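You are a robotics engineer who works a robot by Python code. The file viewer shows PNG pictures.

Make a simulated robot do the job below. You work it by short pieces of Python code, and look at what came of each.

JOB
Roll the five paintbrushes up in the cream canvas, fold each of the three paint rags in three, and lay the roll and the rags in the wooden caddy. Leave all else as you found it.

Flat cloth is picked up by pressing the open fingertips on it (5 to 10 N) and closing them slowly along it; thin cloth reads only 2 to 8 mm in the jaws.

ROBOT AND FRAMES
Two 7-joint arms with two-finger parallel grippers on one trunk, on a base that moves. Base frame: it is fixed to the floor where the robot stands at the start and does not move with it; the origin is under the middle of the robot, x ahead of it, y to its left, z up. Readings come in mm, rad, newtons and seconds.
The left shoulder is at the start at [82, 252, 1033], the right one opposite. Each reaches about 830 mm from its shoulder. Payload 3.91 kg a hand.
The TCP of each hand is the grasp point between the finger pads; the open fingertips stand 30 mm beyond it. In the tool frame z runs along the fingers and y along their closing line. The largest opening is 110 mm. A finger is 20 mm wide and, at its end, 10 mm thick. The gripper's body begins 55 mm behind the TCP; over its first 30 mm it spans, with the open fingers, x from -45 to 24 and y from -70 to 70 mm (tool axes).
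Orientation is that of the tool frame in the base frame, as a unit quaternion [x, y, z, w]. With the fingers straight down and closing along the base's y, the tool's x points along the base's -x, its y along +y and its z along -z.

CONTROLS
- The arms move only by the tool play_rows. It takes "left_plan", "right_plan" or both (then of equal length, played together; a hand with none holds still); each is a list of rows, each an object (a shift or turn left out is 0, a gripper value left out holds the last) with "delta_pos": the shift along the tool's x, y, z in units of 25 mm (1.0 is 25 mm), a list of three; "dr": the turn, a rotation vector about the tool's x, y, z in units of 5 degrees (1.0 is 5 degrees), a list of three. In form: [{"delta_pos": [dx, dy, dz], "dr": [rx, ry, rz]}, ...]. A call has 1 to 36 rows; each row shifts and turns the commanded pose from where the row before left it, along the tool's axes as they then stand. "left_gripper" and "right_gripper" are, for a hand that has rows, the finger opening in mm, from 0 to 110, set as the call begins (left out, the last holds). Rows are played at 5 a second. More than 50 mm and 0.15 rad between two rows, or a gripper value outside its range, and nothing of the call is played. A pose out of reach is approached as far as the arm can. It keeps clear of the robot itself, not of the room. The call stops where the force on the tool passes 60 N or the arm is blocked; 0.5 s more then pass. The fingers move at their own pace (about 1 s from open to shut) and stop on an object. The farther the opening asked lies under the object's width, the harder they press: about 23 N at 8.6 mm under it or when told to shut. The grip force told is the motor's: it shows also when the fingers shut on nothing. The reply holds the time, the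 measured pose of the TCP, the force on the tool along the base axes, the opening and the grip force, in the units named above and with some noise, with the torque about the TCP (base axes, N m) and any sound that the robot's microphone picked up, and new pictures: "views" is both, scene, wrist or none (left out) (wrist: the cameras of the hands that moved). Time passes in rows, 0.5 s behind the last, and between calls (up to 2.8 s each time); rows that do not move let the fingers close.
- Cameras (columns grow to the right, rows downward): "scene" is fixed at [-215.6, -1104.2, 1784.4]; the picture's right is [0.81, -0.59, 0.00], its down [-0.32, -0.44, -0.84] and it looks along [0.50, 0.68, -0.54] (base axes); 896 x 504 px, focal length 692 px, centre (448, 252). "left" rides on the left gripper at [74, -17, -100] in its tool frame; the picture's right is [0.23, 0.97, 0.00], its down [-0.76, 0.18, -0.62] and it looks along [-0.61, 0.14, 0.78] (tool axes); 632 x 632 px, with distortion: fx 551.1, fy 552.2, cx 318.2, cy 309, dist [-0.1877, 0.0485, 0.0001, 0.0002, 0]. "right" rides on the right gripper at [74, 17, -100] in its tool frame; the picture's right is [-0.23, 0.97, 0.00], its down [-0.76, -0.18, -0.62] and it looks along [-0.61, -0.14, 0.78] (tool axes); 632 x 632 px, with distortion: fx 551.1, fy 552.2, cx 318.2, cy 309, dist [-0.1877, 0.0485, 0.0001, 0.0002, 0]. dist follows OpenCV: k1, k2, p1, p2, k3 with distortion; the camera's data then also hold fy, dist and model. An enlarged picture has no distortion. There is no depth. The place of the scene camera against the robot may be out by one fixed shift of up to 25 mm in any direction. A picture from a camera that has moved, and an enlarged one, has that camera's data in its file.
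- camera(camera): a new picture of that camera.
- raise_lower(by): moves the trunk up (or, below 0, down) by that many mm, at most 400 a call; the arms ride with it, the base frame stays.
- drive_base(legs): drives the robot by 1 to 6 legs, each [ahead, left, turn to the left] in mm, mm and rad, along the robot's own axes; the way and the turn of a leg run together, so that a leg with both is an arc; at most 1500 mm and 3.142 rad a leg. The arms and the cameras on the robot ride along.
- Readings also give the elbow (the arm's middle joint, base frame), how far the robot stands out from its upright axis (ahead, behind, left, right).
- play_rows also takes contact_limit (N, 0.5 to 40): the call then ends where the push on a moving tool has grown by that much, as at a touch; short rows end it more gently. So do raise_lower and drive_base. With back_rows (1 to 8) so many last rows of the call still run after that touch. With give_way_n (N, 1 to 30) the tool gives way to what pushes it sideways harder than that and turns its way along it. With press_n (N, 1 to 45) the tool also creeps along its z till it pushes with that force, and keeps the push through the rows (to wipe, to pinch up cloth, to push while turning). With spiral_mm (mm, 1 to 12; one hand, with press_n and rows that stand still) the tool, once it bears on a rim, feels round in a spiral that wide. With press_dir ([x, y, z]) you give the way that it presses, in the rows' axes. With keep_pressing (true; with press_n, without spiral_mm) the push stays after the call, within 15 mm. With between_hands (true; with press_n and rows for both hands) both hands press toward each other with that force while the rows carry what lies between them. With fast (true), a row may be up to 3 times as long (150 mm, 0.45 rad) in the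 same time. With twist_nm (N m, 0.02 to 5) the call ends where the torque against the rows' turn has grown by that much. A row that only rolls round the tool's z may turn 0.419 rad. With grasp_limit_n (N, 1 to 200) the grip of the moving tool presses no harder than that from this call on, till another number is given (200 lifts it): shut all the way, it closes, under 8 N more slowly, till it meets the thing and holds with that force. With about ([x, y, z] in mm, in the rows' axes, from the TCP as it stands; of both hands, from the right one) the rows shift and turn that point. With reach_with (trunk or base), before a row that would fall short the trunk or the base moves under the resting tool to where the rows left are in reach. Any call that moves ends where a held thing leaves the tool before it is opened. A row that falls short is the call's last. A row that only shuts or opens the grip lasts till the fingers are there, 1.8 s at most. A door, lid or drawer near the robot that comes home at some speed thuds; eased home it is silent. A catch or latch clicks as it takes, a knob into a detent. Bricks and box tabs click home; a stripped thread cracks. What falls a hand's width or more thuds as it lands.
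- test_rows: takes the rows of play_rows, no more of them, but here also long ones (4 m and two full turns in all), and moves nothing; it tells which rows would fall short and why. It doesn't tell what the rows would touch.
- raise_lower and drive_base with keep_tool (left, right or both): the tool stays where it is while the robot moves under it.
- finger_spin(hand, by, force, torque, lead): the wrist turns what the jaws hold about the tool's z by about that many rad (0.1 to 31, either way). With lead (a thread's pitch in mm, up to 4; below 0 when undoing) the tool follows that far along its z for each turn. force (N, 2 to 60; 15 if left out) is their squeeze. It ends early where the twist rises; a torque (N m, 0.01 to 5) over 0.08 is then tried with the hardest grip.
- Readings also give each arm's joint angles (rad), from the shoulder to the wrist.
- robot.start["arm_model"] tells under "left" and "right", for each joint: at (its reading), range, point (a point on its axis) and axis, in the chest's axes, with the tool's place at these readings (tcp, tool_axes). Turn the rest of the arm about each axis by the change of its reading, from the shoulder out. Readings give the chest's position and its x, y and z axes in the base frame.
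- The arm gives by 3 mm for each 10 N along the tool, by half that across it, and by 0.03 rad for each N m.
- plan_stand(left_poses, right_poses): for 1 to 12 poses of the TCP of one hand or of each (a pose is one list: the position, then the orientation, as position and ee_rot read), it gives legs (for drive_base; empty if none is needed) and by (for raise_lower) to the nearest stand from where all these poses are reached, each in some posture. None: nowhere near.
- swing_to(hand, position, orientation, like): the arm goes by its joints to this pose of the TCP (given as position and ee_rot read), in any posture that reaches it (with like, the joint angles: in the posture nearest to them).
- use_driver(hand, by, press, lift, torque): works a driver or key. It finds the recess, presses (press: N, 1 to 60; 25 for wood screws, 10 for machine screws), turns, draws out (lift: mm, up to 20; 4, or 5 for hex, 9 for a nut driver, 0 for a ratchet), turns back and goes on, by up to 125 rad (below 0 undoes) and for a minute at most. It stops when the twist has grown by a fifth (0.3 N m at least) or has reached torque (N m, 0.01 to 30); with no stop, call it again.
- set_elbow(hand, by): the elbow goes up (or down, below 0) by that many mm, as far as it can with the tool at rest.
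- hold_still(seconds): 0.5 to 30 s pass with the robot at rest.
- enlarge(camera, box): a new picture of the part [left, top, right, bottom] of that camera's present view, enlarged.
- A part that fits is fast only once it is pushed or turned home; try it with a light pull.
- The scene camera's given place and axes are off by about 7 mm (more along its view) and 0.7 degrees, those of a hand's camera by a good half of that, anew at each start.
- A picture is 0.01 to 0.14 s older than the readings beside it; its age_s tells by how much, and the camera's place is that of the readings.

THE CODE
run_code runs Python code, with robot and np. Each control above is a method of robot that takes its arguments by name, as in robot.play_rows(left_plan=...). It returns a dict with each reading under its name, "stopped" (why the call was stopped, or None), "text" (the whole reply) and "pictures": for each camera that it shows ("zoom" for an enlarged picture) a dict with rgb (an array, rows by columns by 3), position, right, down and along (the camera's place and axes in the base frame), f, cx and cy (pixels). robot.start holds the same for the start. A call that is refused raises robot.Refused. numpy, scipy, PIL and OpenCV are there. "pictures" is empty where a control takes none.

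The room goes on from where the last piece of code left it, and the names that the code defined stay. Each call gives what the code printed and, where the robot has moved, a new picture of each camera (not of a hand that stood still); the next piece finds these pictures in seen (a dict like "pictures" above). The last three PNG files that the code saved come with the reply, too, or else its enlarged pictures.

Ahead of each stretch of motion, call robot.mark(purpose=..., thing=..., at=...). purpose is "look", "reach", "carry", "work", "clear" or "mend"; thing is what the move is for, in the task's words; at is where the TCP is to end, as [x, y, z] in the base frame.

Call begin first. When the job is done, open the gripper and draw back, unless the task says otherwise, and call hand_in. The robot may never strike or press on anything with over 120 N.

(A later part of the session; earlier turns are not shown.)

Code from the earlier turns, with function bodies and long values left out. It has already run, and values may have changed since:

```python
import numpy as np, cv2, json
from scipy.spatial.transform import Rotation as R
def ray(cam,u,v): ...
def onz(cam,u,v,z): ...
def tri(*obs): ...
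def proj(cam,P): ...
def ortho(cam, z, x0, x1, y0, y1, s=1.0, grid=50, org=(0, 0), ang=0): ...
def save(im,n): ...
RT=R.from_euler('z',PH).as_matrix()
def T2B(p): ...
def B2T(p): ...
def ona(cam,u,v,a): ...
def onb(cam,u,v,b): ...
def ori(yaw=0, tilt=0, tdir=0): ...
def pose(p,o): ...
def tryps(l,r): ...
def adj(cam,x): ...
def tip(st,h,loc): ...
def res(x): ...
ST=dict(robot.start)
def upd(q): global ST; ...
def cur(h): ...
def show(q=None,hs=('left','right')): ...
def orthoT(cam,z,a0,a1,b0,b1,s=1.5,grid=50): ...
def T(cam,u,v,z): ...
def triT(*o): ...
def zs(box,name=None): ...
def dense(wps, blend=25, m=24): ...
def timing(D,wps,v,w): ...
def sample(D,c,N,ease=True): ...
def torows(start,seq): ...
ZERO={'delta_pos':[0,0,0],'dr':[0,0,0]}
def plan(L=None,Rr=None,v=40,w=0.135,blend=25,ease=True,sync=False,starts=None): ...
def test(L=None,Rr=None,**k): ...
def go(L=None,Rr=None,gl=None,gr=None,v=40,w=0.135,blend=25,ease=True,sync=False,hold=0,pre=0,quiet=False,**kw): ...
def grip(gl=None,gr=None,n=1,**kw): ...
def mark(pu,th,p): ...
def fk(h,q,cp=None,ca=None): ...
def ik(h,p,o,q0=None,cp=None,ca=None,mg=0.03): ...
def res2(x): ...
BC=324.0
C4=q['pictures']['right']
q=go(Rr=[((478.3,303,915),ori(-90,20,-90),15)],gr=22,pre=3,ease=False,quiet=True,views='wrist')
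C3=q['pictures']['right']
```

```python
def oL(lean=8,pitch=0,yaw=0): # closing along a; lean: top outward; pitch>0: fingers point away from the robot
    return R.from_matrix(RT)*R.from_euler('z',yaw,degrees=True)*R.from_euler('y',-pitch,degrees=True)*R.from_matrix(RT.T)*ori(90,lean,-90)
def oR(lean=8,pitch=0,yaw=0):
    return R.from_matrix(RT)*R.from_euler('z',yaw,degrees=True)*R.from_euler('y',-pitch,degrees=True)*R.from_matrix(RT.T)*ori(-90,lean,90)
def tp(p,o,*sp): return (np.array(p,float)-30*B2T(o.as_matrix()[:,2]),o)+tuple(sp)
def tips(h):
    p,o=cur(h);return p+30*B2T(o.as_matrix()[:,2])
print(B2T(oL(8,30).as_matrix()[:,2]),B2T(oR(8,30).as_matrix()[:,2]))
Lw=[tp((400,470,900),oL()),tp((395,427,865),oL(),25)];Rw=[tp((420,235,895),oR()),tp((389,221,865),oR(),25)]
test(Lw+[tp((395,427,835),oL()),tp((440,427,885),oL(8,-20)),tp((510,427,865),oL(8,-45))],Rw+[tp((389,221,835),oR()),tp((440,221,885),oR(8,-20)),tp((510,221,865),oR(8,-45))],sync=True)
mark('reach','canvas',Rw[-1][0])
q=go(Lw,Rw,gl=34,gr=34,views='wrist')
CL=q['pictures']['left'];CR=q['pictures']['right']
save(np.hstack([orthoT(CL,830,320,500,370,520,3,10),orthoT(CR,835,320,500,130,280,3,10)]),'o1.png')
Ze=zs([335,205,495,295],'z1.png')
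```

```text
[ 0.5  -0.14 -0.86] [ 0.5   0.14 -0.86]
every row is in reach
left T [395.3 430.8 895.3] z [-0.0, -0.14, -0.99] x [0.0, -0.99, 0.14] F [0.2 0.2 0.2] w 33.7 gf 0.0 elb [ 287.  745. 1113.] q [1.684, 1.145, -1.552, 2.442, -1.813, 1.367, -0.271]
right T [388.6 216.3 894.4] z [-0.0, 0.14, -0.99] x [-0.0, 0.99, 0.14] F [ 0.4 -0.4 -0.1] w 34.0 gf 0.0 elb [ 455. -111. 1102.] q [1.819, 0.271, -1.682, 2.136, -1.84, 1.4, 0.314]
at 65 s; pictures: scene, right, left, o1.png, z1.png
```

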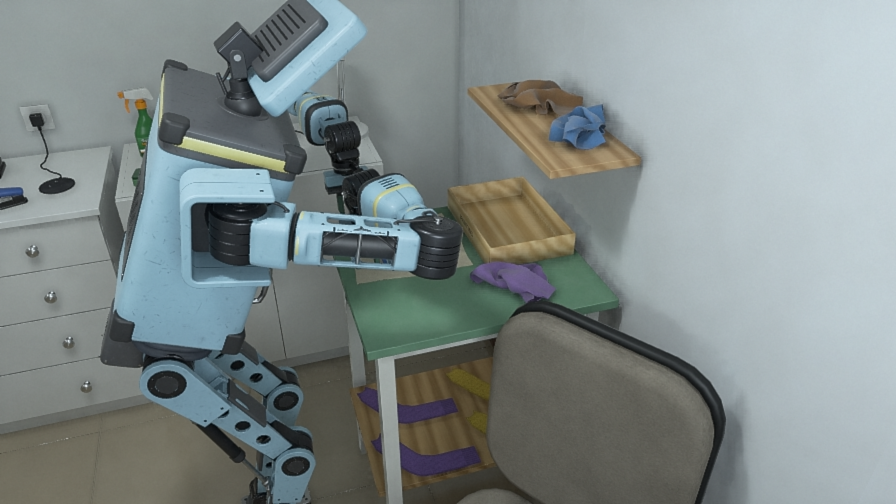

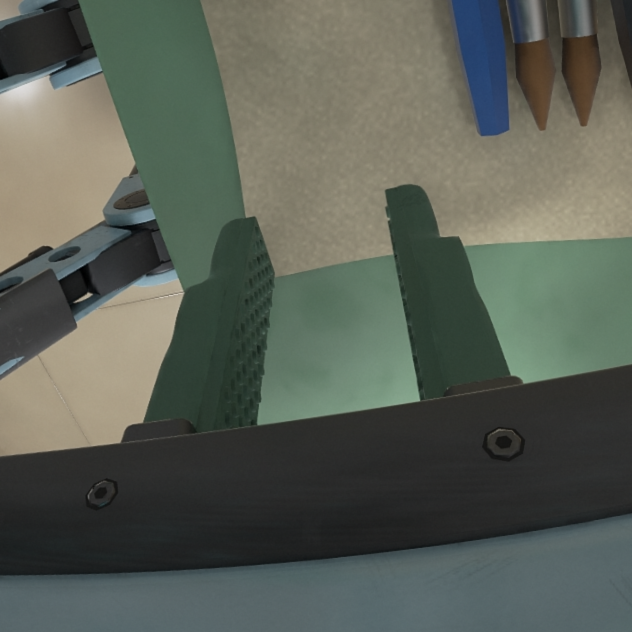

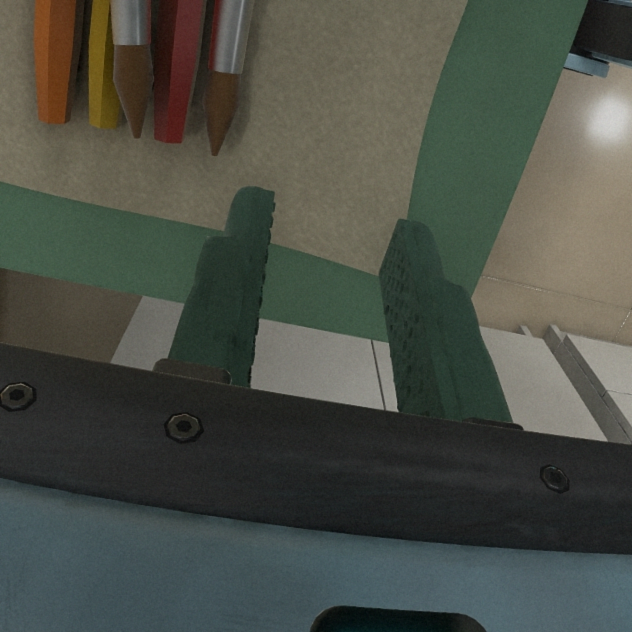

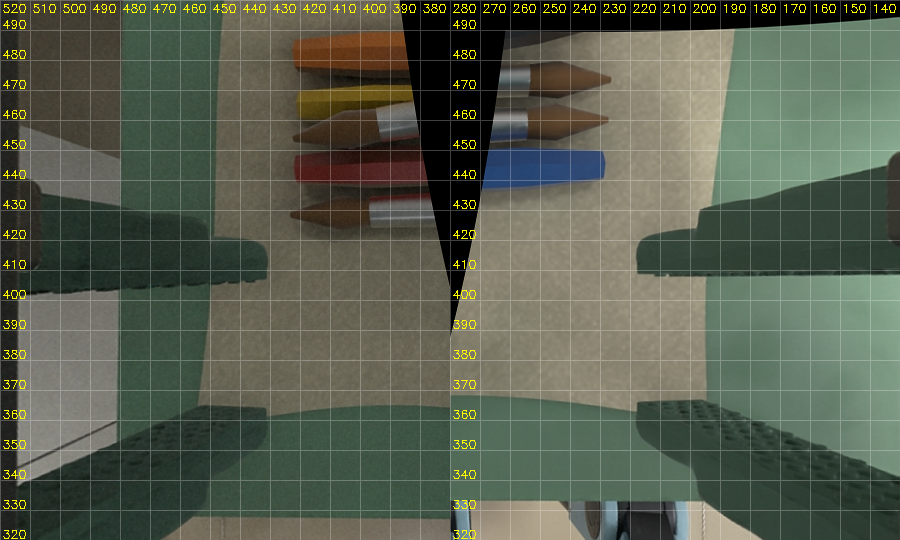

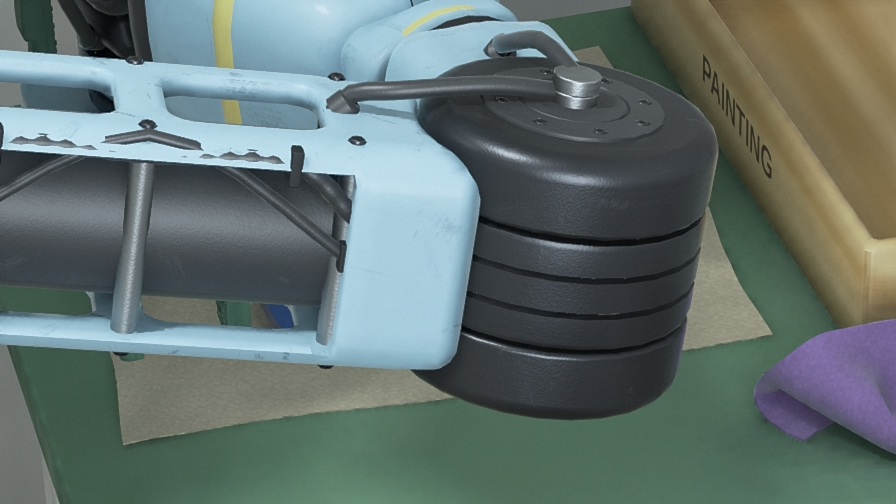

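```python
mark('reach','canvas',tp((385,221,835),oR())[0])
q=go([tp((385,428,841),oL())],[tp((385,221,841),oR())],v=12,quiet=True)
q=upd(robot.play_rows(left_plan=[ZERO]*3,right_plan=[ZERO]*3,press_n=6,views='wrist'));print(q['text']);show(q);print(tips('left'),tips('right'))
```

```text
clock: 67.5
left_position: [500.9, 288.9, 864.5]
left_ee_rot: [-0.584, 0.809, -0.041, -0.058]
left_ft_force: [0.3, 0.0, 0.1]
left_mean force: [0.43, -0.02, 0.09]
left_moment: [-0.02, 0.08, -0.06]
left_grip_width: 33.7
left_gripper_force: 0.0
left_joint angles: [1.606, 1.148, -1.593, 2.44, -1.923, 1.318, -0.264]
left_elbow: [500.9, 619.0, 1100.0]
right_position: [434.5, 86.1, 865.5]
right_ee_rot: [0.808, 0.585, 0.055, -0.04]
right_ft_force: [0.2, -1.4, 3.1]
right_mean force: [0.0, -0.69, 0.82]
right_moment: [0.07, -0.01, 0.01]
right_grip_width: 33.7
right_gripper_force: 0.1
right_joint angles: [1.766, 0.262, -1.73, 2.112, -1.913, 1.372, 0.312]
right_elbow: [395.0, -244.0, 1084.1]
left joints allow a turn about the tool's z of: [2.793, -3.316]
right joints allow a turn about the tool's z of: [2.967, -3.491]
trunk travel left (down, up): [-424.0, 91.0]
robot x, y, heading: [132.1, 163.8, -0.314]
stands out: [450.0, 280.0, 600.0, 380.0]
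chest position: [170.4, 155.7, 1170.9]
chest axes: [[0.8666, -0.2847, -0.4098], [0.3121, 0.95, 0.0001], [0.3893, -0.128, 0.9122]]
left T [384.9 431.6 864.5] z [-0.0, -0.14, -0.99] x [-0.0, -0.99, 0.14] F [0.3 0.1 0.1] w 33.7 gf 0.0 elb [ 281.  745. 1100.] q [1.606, 1.148, -1.593, 2.44, -1.923, 1.318, -0.264]
right T [385.5 218.2 865.5] z [-0.0, 0.14, -0.99] x [-0.0, 0.99, 0.14] F [ 0.6 -1.3  3.1] w 33.7 gf 0.1 elb [ 452. -108. 1084.] q [1.766, 0.262, -1.73, 2.112, -1.913, 1.372, 0.312]
[384.81 427.32 834.8 ] [385.47 222.25 835.78]
at 68 s; pictures: scene, right, left
```

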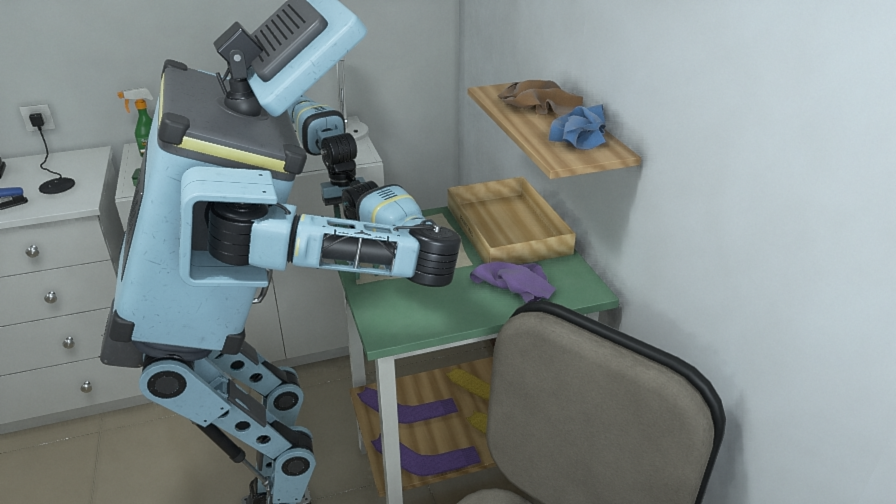

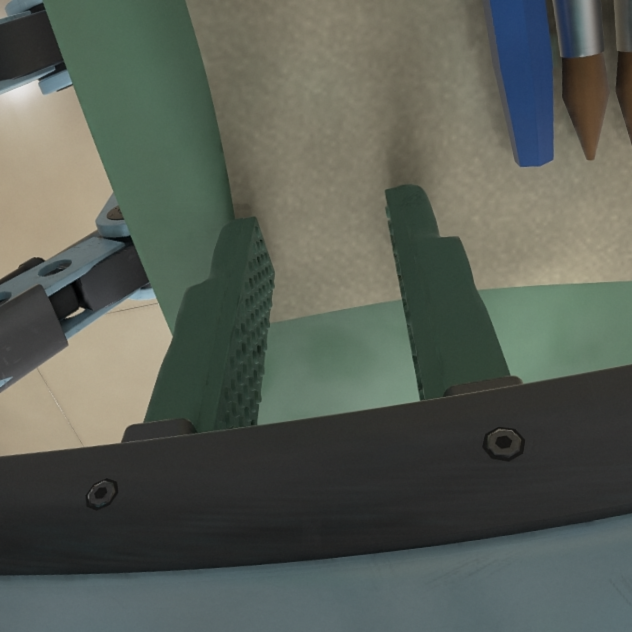

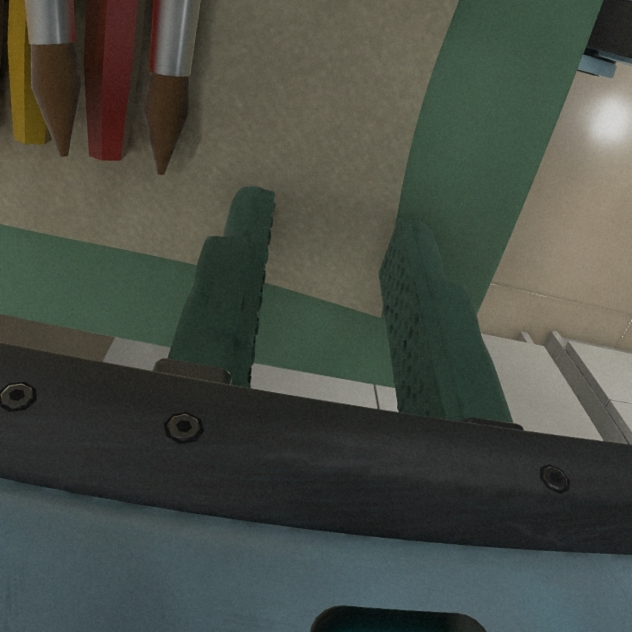

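```python
q=upd(robot.play_rows(left_plan=[ZERO]*6,right_plan=[ZERO]*6,press_n=6));show(q);print(tips('left'),tips('right'))
if ST['left_ft_force'][2]>3.5 and ST['right_ft_force'][2]>3.5:
    mark('work','canvas',cur('right')[0])
    q=upd(robot.play_rows(left_plan=[ZERO]*6,right_plan=[ZERO]*6,press_n=6,left_gripper=0,right_gripper=0,grasp_limit_n=7.5));show(q);print(tips('left'),tips('right'),ST['clock'])
```

```text
left T [385.4 430.6 860.9] z [0.0, -0.14, -0.99] x [-0.0, -0.99, 0.14] F [0.1 0.6 6.2] w 33.7 gf 0.1 elb [ 283.  744. 1098.] q [1.597, 1.141, -1.597, 2.433, -1.936, 1.314, -0.26]
right T [385.6 218.2 865.4] z [-0.0, 0.13, -0.99] x [-0.0, 0.99, 0.13] F [ 0.7 -1.1  5.2] w 33.7 gf 0.1 elb [ 452. -108. 1084.] q [1.766, 0.262, -1.73, 2.11, -1.911, 1.372, 0.311]
[385.41 426.43 831.19] [385.53 222.23 835.67]
left T [385.3 430.  861. ] z [-0.0, -0.14, -0.99] x [-0.0, -0.99, 0.14] F [ 0.1 -0.3  5.6] w 5.4 gf 9.0 elb [ 283.  743. 1098.] q [1.595, 1.14, -1.595, 2.433, -1.937, 1.314, -0.262]
right T [385.4 218.4 866.2] z [-0.01, 0.14, -0.99] x [0.0, 0.99, 0.14] F [-0.9 -0.3  6.2] w 4.1 gf 7.4 elb [ 451. -109. 1083.] q [1.765, 0.265, -1.726, 2.11, -1.909, 1.37, 0.309]
[385.25 425.82 831.3 ] [385.27 222.54 836.49] 72.3
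at 72 s; pictures: scene, right, left
```

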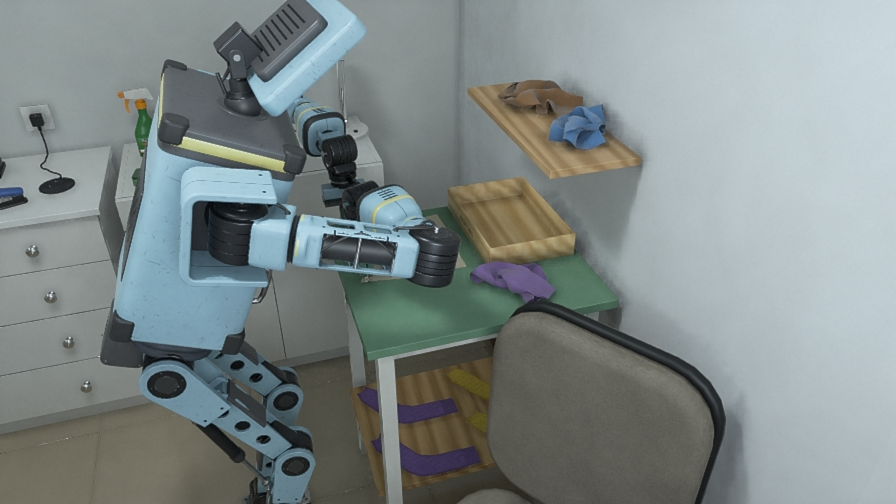

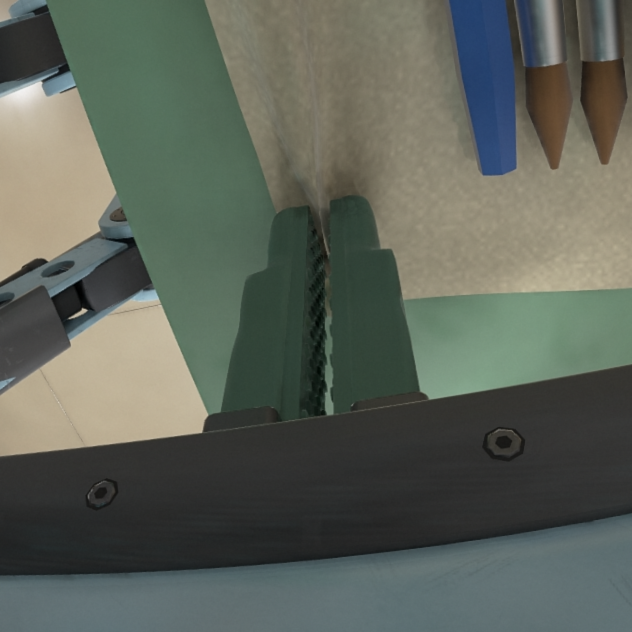

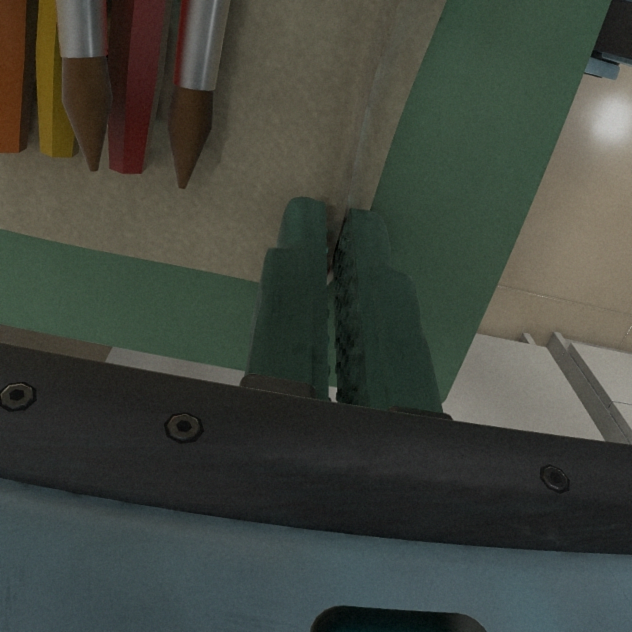

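```python
ZO={'left':830.5,'right':835.0}   # tip height at touch on one layer of cloth
def two(pts,bl,br,lean=8):
    # pts: (a, height, pitch[,speed]) for both fingertips
    return ([tp((p[0],bl,ZO['left']+p[1]),oL(lean,p[2]),*p[3:]) for p in pts],[tp((p[0],br,ZO['right']+p[1]),oR(lean,p[2]),*p[3:]) for p in pts])
Lw,Rw=two([(392,22,-3),(420,44,-12),(455,50,-22)],426,222.5)
mark('work','canvas',Rw[-1][0])
q=go(Lw,Rw,v=10,sync=True,gl=0,gr=0,grasp_limit_n=15)
Ze=zs([335,205,495,295],'z1.png')
```

```text
left T [465.5 430.7 905.7] z [-0.37, -0.14, -0.92] x [0.05, -0.99, 0.13] F [ 0.5 -0.9  0.3] w 2.0 gf 13.8 elb [ 348.  701. 1105.] q [1.723, 0.922, -1.484, 1.934, -1.37, 1.592, -0.541]
right T [465.1 217.9 910.7] z [-0.36, 0.14, -0.92] x [0.05, 0.99, 0.13] F [ 0.5  0.2 -0.3] w 2.0 gf 13.6 elb [ 454. -107. 1093.] q [1.775, 0.262, -1.536, 1.665, -1.391, 1.491, -0.161]
at 75 s; pictures: scene, right, left, z1.png
```

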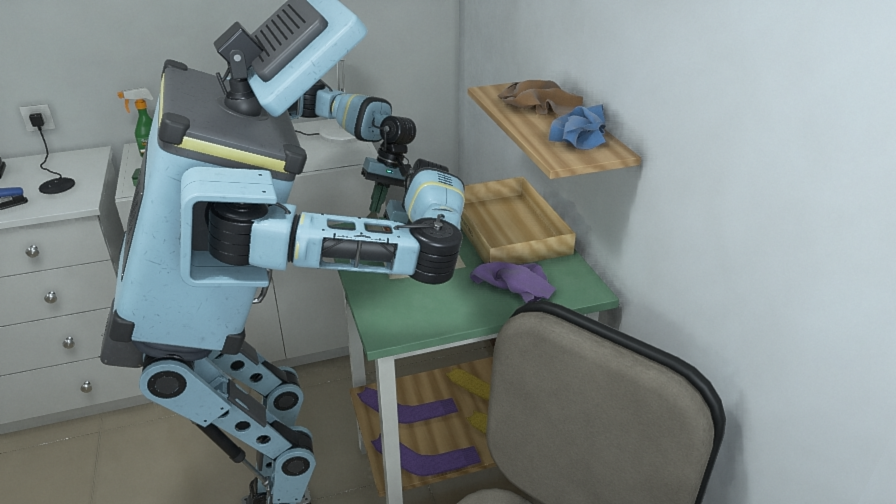

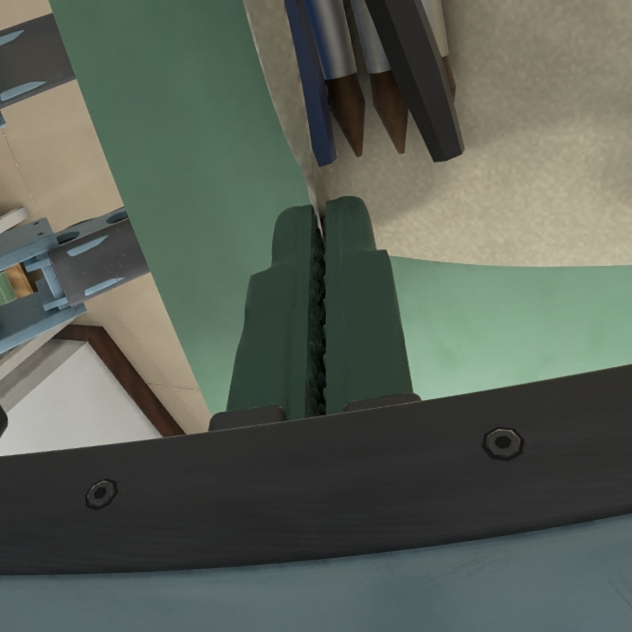

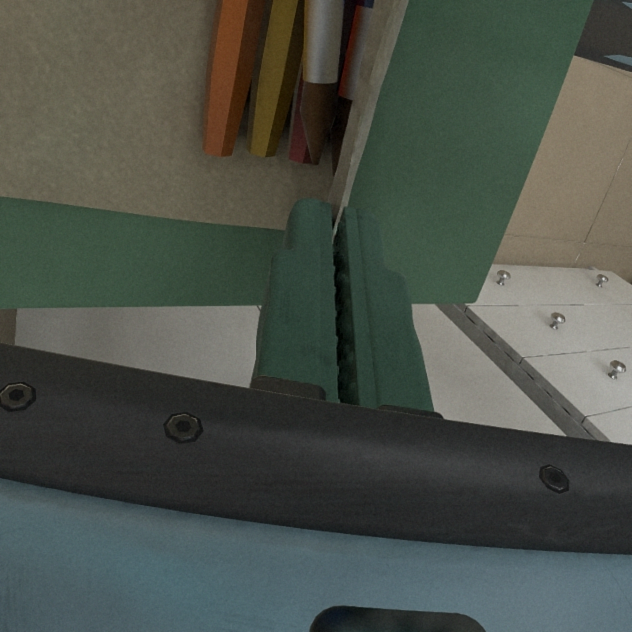

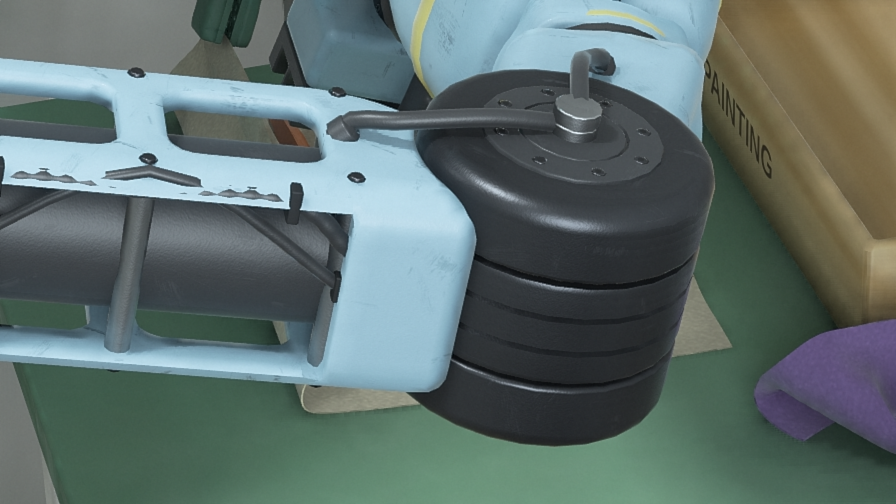

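```python
CL=seen['left'];CR=seen['right']
save(np.hstack([orthoT(CL,838,380,560,350,500,3,10),orthoT(CR,843,380,560,150,300,3,10)]),'o1.png')
def zh(h,box,name=None):
    c=robot.enlarge(camera=h,box=box)['pictures']['zoom']
    if name: save(c['rgb'],name)
    return c
zh('right',[220,80,440,300],'z1.png');zh('left',[220,80,440,300],'z2.png');
```

```text
at 75 s; pictures: o1.png, z1.png, z2.png
```

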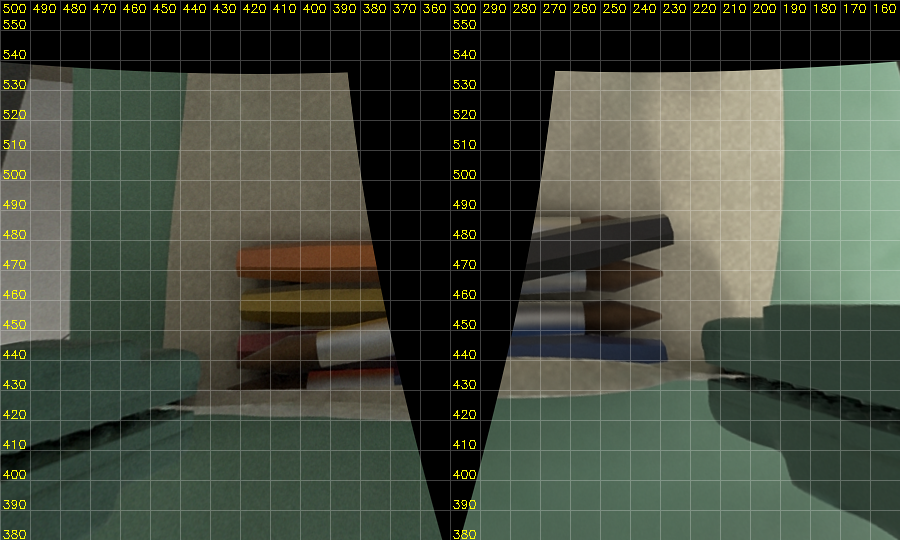

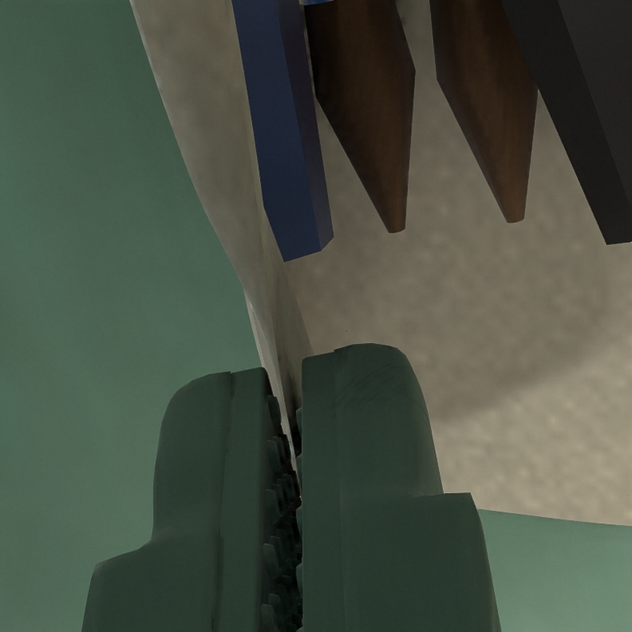

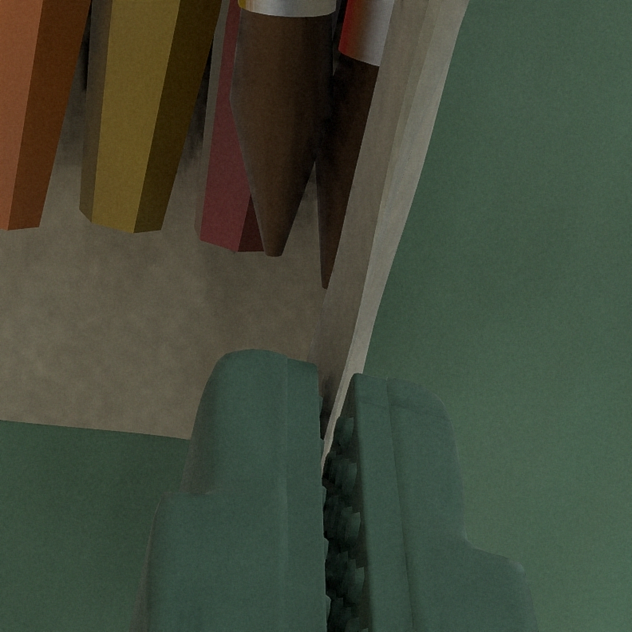

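```python
Lw,Rw=two([(480,46,-34),(502,35,-45)],426,222.5)
mark('work','canvas',Rw[-1][0])
q=go(Lw,Rw,v=8,sync=True,views='wrist')
CL=q['pictures']['left'];CR=q['pictures']['right']
save(np.hstack([orthoT(CL,845,400,580,350,500,3,10),orthoT(CR,850,400,580,150,300,3,10)]),'o1.png')
Ze=zs([335,205,495,295],'z1.png')
```

```text
left T [523.  430.6 886.4] z [-0.7, -0.14, -0.7] x [0.1, -0.99, 0.1] F [ 0.5 -0.9  0.2] w 2.0 gf 13.6 elb [ 408.  627. 1093.] q [1.756, 0.634, -1.614, 1.312, -1.094, 1.848, -0.796]
right T [523.4 218.2 890.7] z [-0.7, 0.14, -0.7] x [0.1, 0.99, 0.1] F [ 0.5  0.1 -0.4] w 2.0 gf 13.9 elb [ 451.  -34. 1067.] q [1.7, 0.042, -1.496, 0.963, -1.124, 1.801, -0.541]
at 78 s; pictures: scene, right, left, o1.png, z1.png
```

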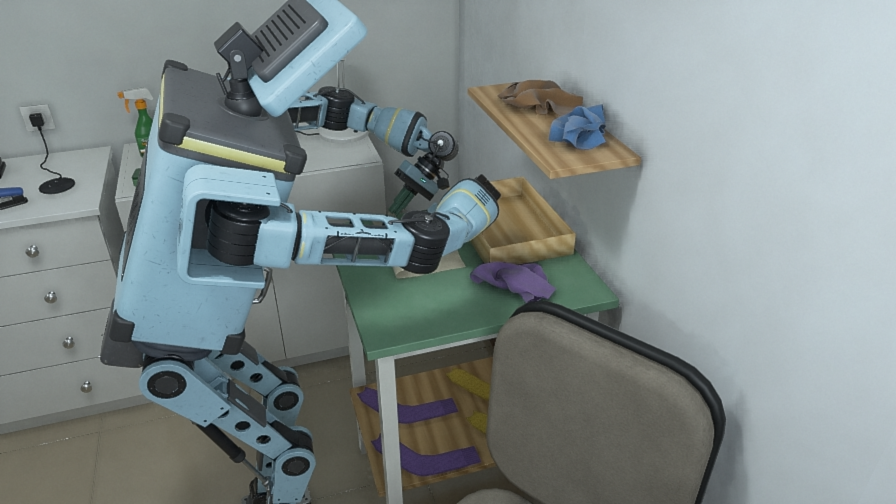

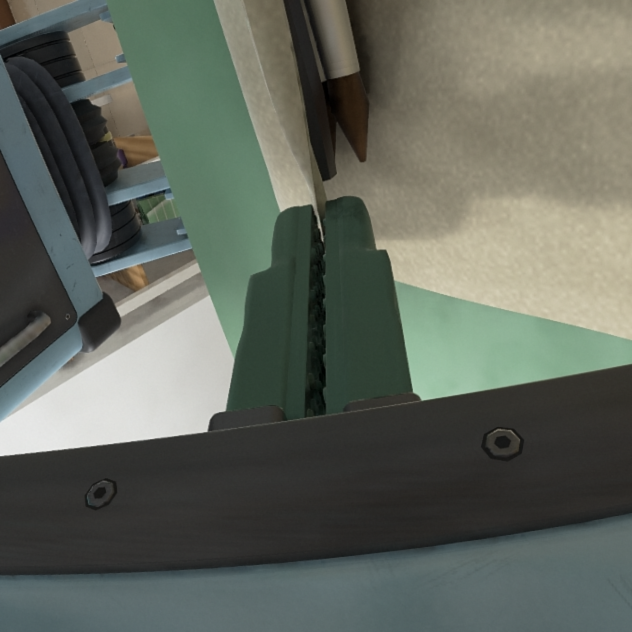

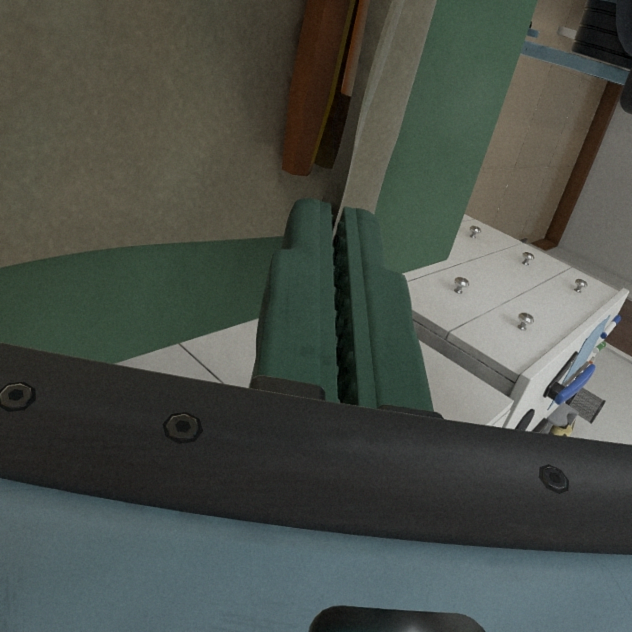

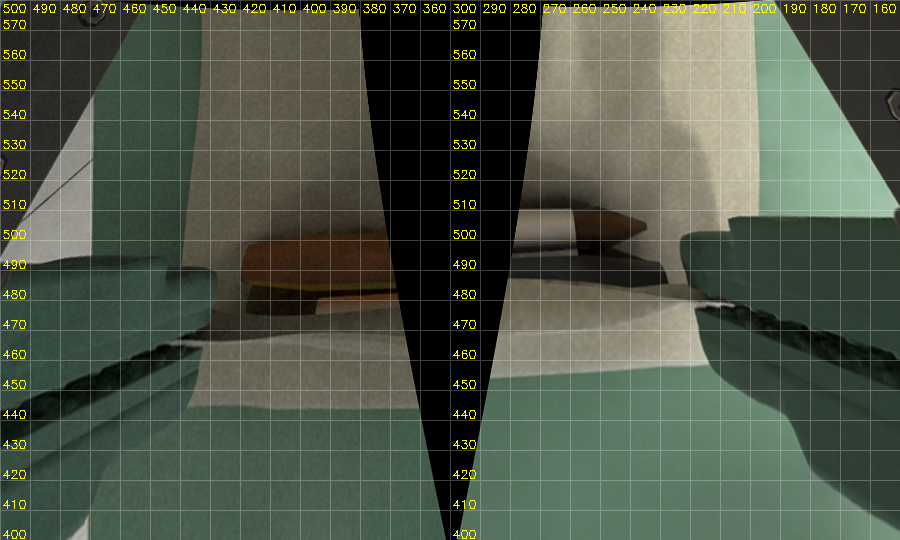

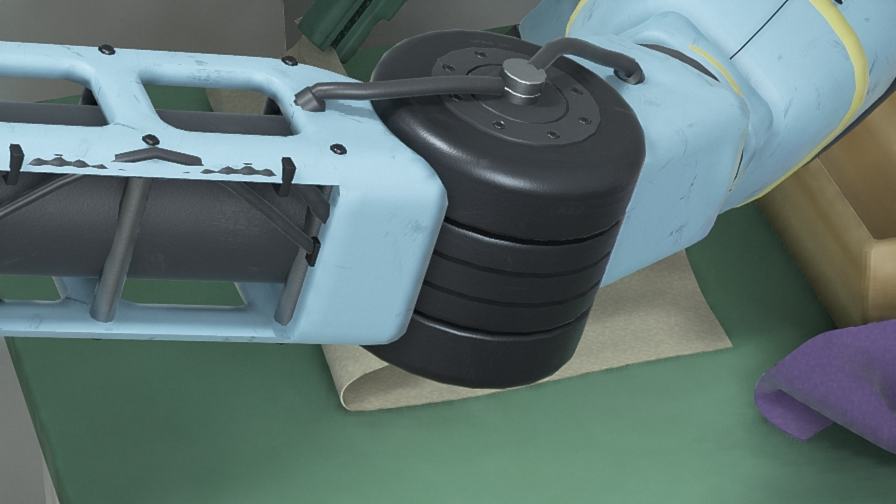

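```python
Lw,Rw=two([(514,28,-45),(521,13,-42)],427,221.5)
Lw=[(w[0]-np.array([4,0,0]),w[1]) for w in Lw]
mark('work','canvas',Rw[-1][0])
q=go(Lw,Rw,v=6,sync=True,views='wrist',contact_limit=5)
CL=q['pictures']['left'];CR=q['pictures']['right']
save(np.hstack([orthoT(CL,845,400,580,350,500,3,10),orthoT(CR,850,400,580,150,300,3,10)]),'o1.png')
Ze=zs([335,205,495,295],'z1.png')
```

```text
left T [537.2 430.9 865.4] z [-0.67, -0.14, -0.73] x [0.09, -0.99, 0.1] F [ 0.2 -2.2  0. ] w 2.0 gf 13.0 elb [ 412.  617. 1086.] q [1.735, 0.597, -1.621, 1.239, -1.148, 1.817, -0.853]
right T [541.3 217.2 870. ] z [-0.66, 0.14, -0.74] x [0.1, 0.99, 0.1] F [-0.4  2.1  0.1] w 2.0 gf 14.4 elb [ 450.  -23. 1065.] q [1.693, 0.009, -1.515, 0.871, -1.18, 1.768, -0.621]
at 80 s; pictures: scene, right, left, o1.png, z1.png
```

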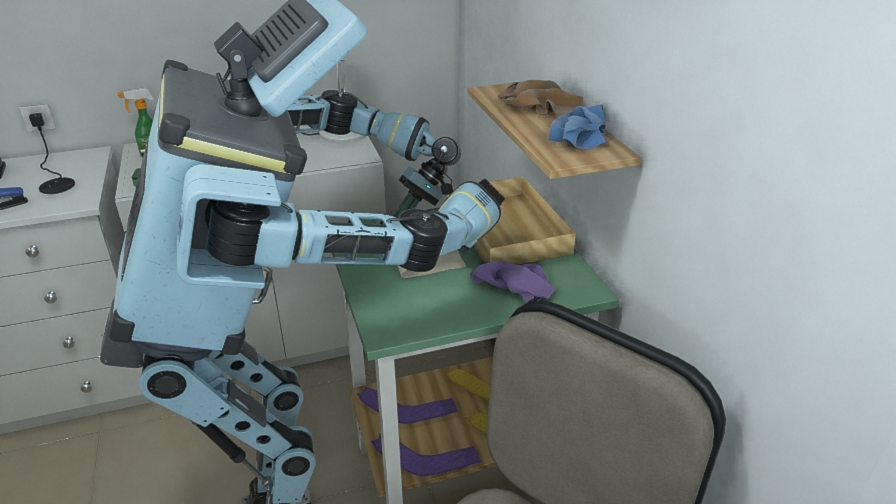

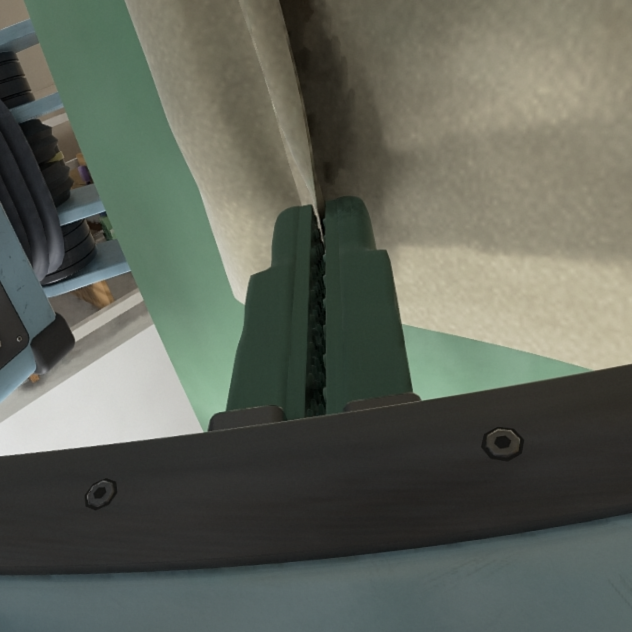

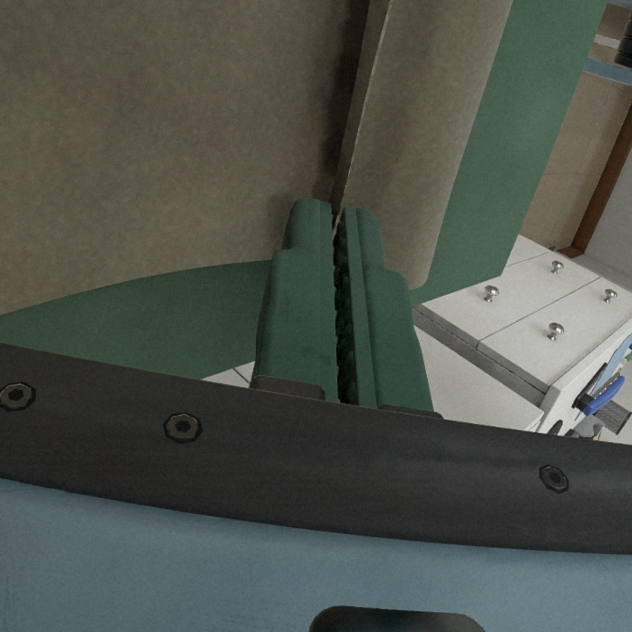

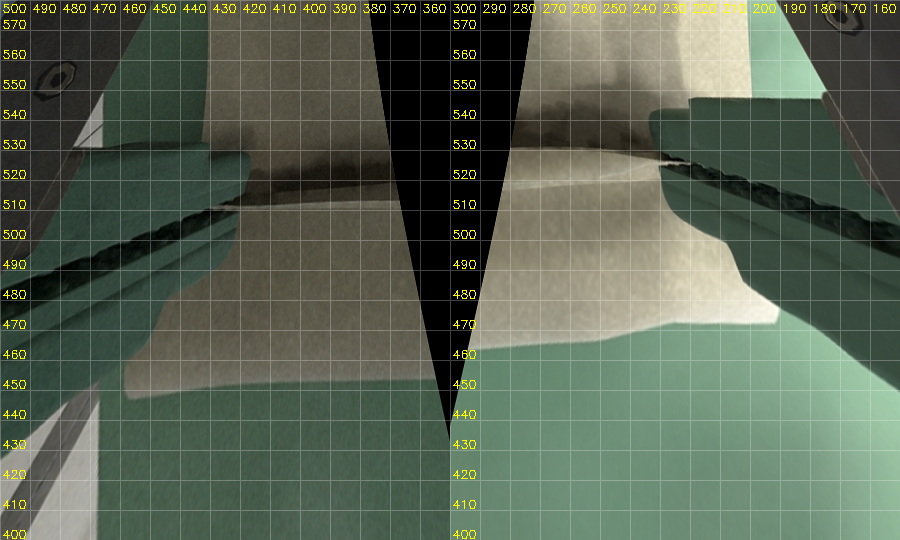

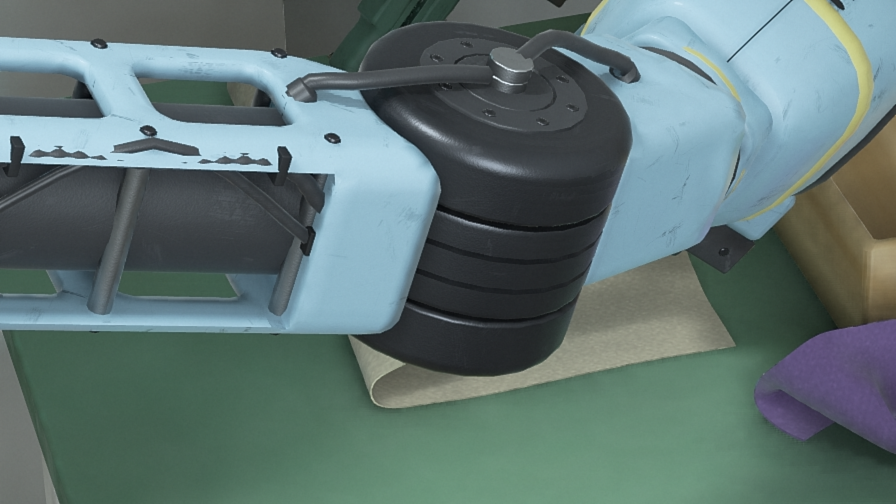

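```python
Lw,Rw=two([(530,19,-42,6),(556,42,-30,14),(606,40,0,22)],425,221.5)
mark('clear','canvas',Rw[-1][0])
q=go(Lw,Rw,sync=True,gl=13,gr=13,pre=2,views='wrist')
CL=q['pictures']['left'];CR=q['pictures']['right']
save(np.hstack([orthoT(CL,830.5,440,700,350,500,3,10),orthoT(CR,835,440,700,150,300,3,10)]),'o1.png')
Ze=zs([335,205,495,295],'z1.png')
```

```text
left T [605.7 428.9 901. ] z [0.0, -0.14, -0.99] x [-0.01, -0.99, 0.14] F [ 0.2  0.7 -0.2] w 13.3 gf 0.0 elb [ 385.  668. 1126.] q [1.85, 0.784, -1.587, 1.644, -1.592, 1.356, -0.728]
right T [606.6 217.5 905.4] z [-0.0, 0.14, -0.99] x [0.0, 0.99, 0.14] F [-0.5  0.3  0.2] w 13.3 gf 0.1 elb [ 462.  -80. 1121.] q [1.869, 0.178, -1.6, 1.346, -1.621, 1.367, -0.405]
at 83 s; pictures: scene, right, left, o1.png, z1.png
```

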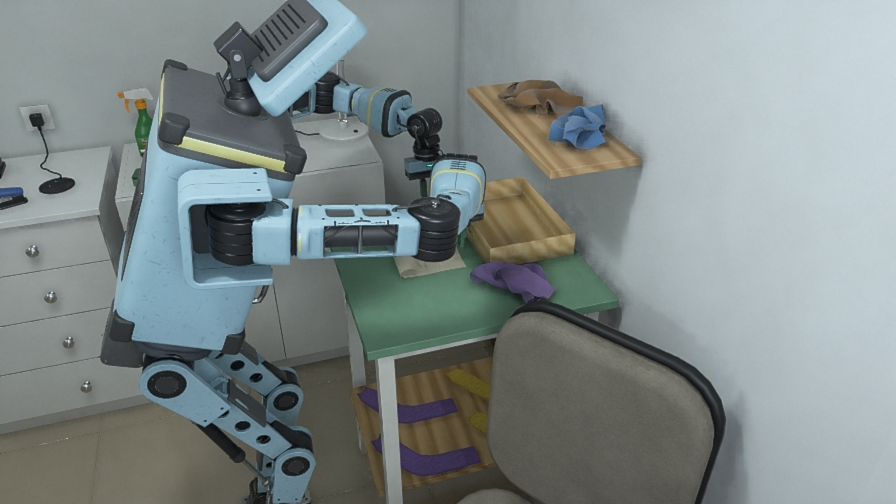

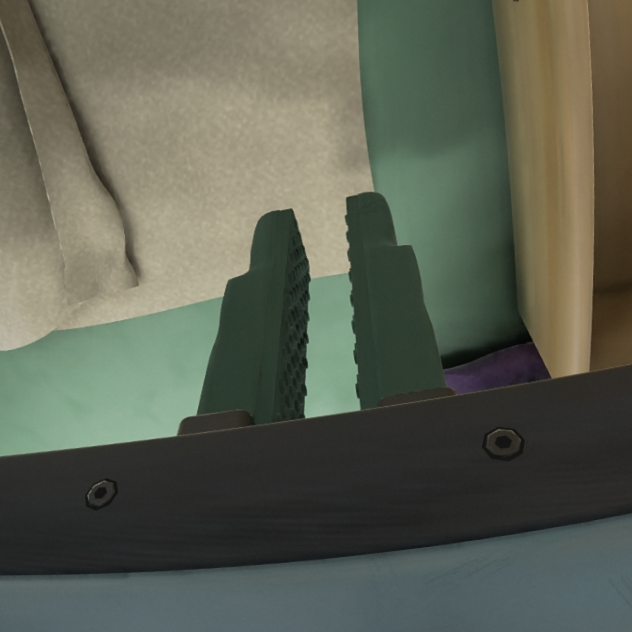

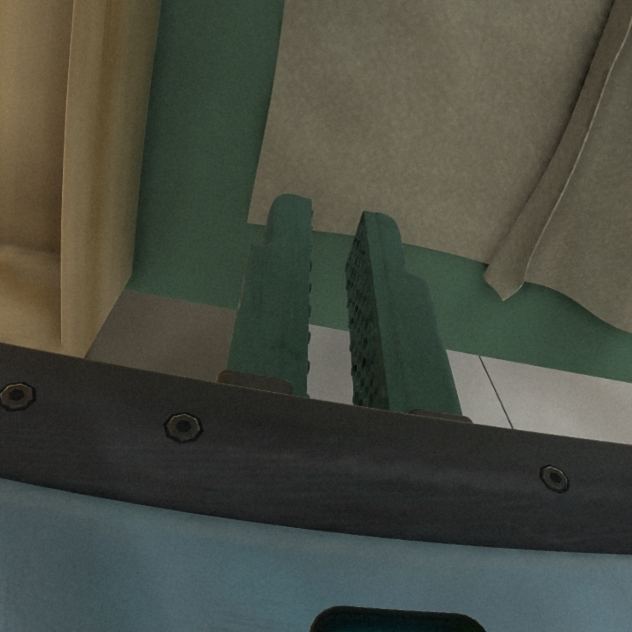

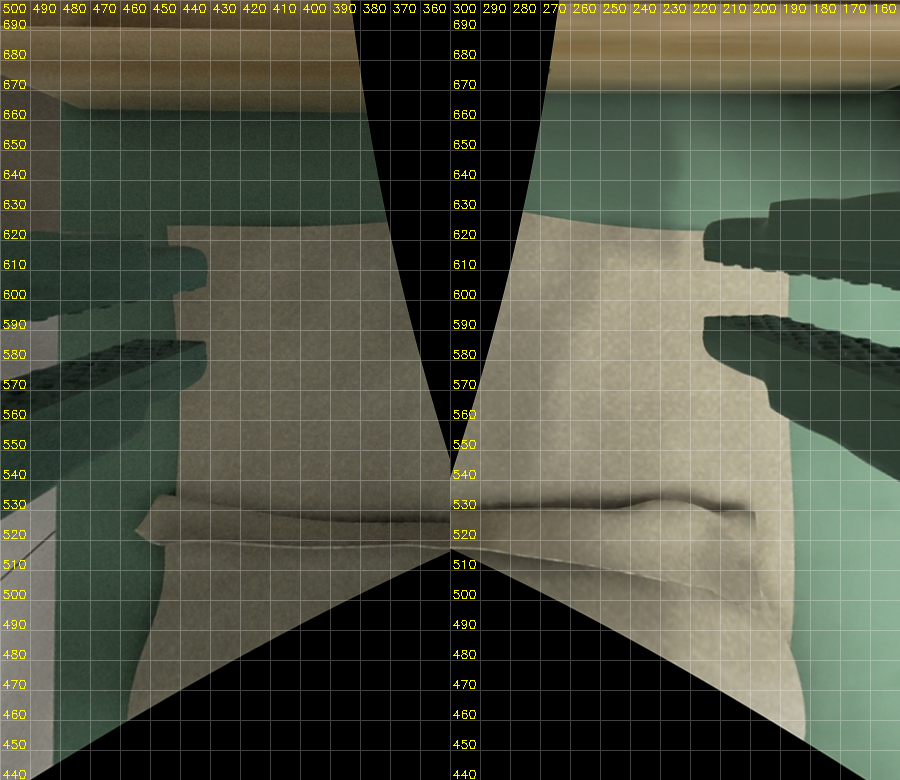

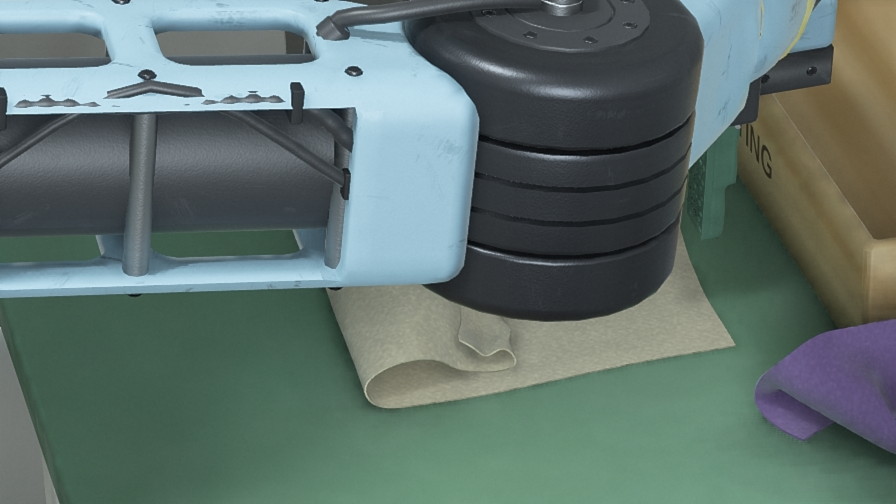

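```python
Hr=zh('right',[0,0,360,360],'z1.png');Hl=zh('left',[290,0,632,342],'z2.png')
Ze=zs([385,245,449,281],'z3.png')
```

```text
at 83 s; pictures: z1.png, z2.png, z3.png
```

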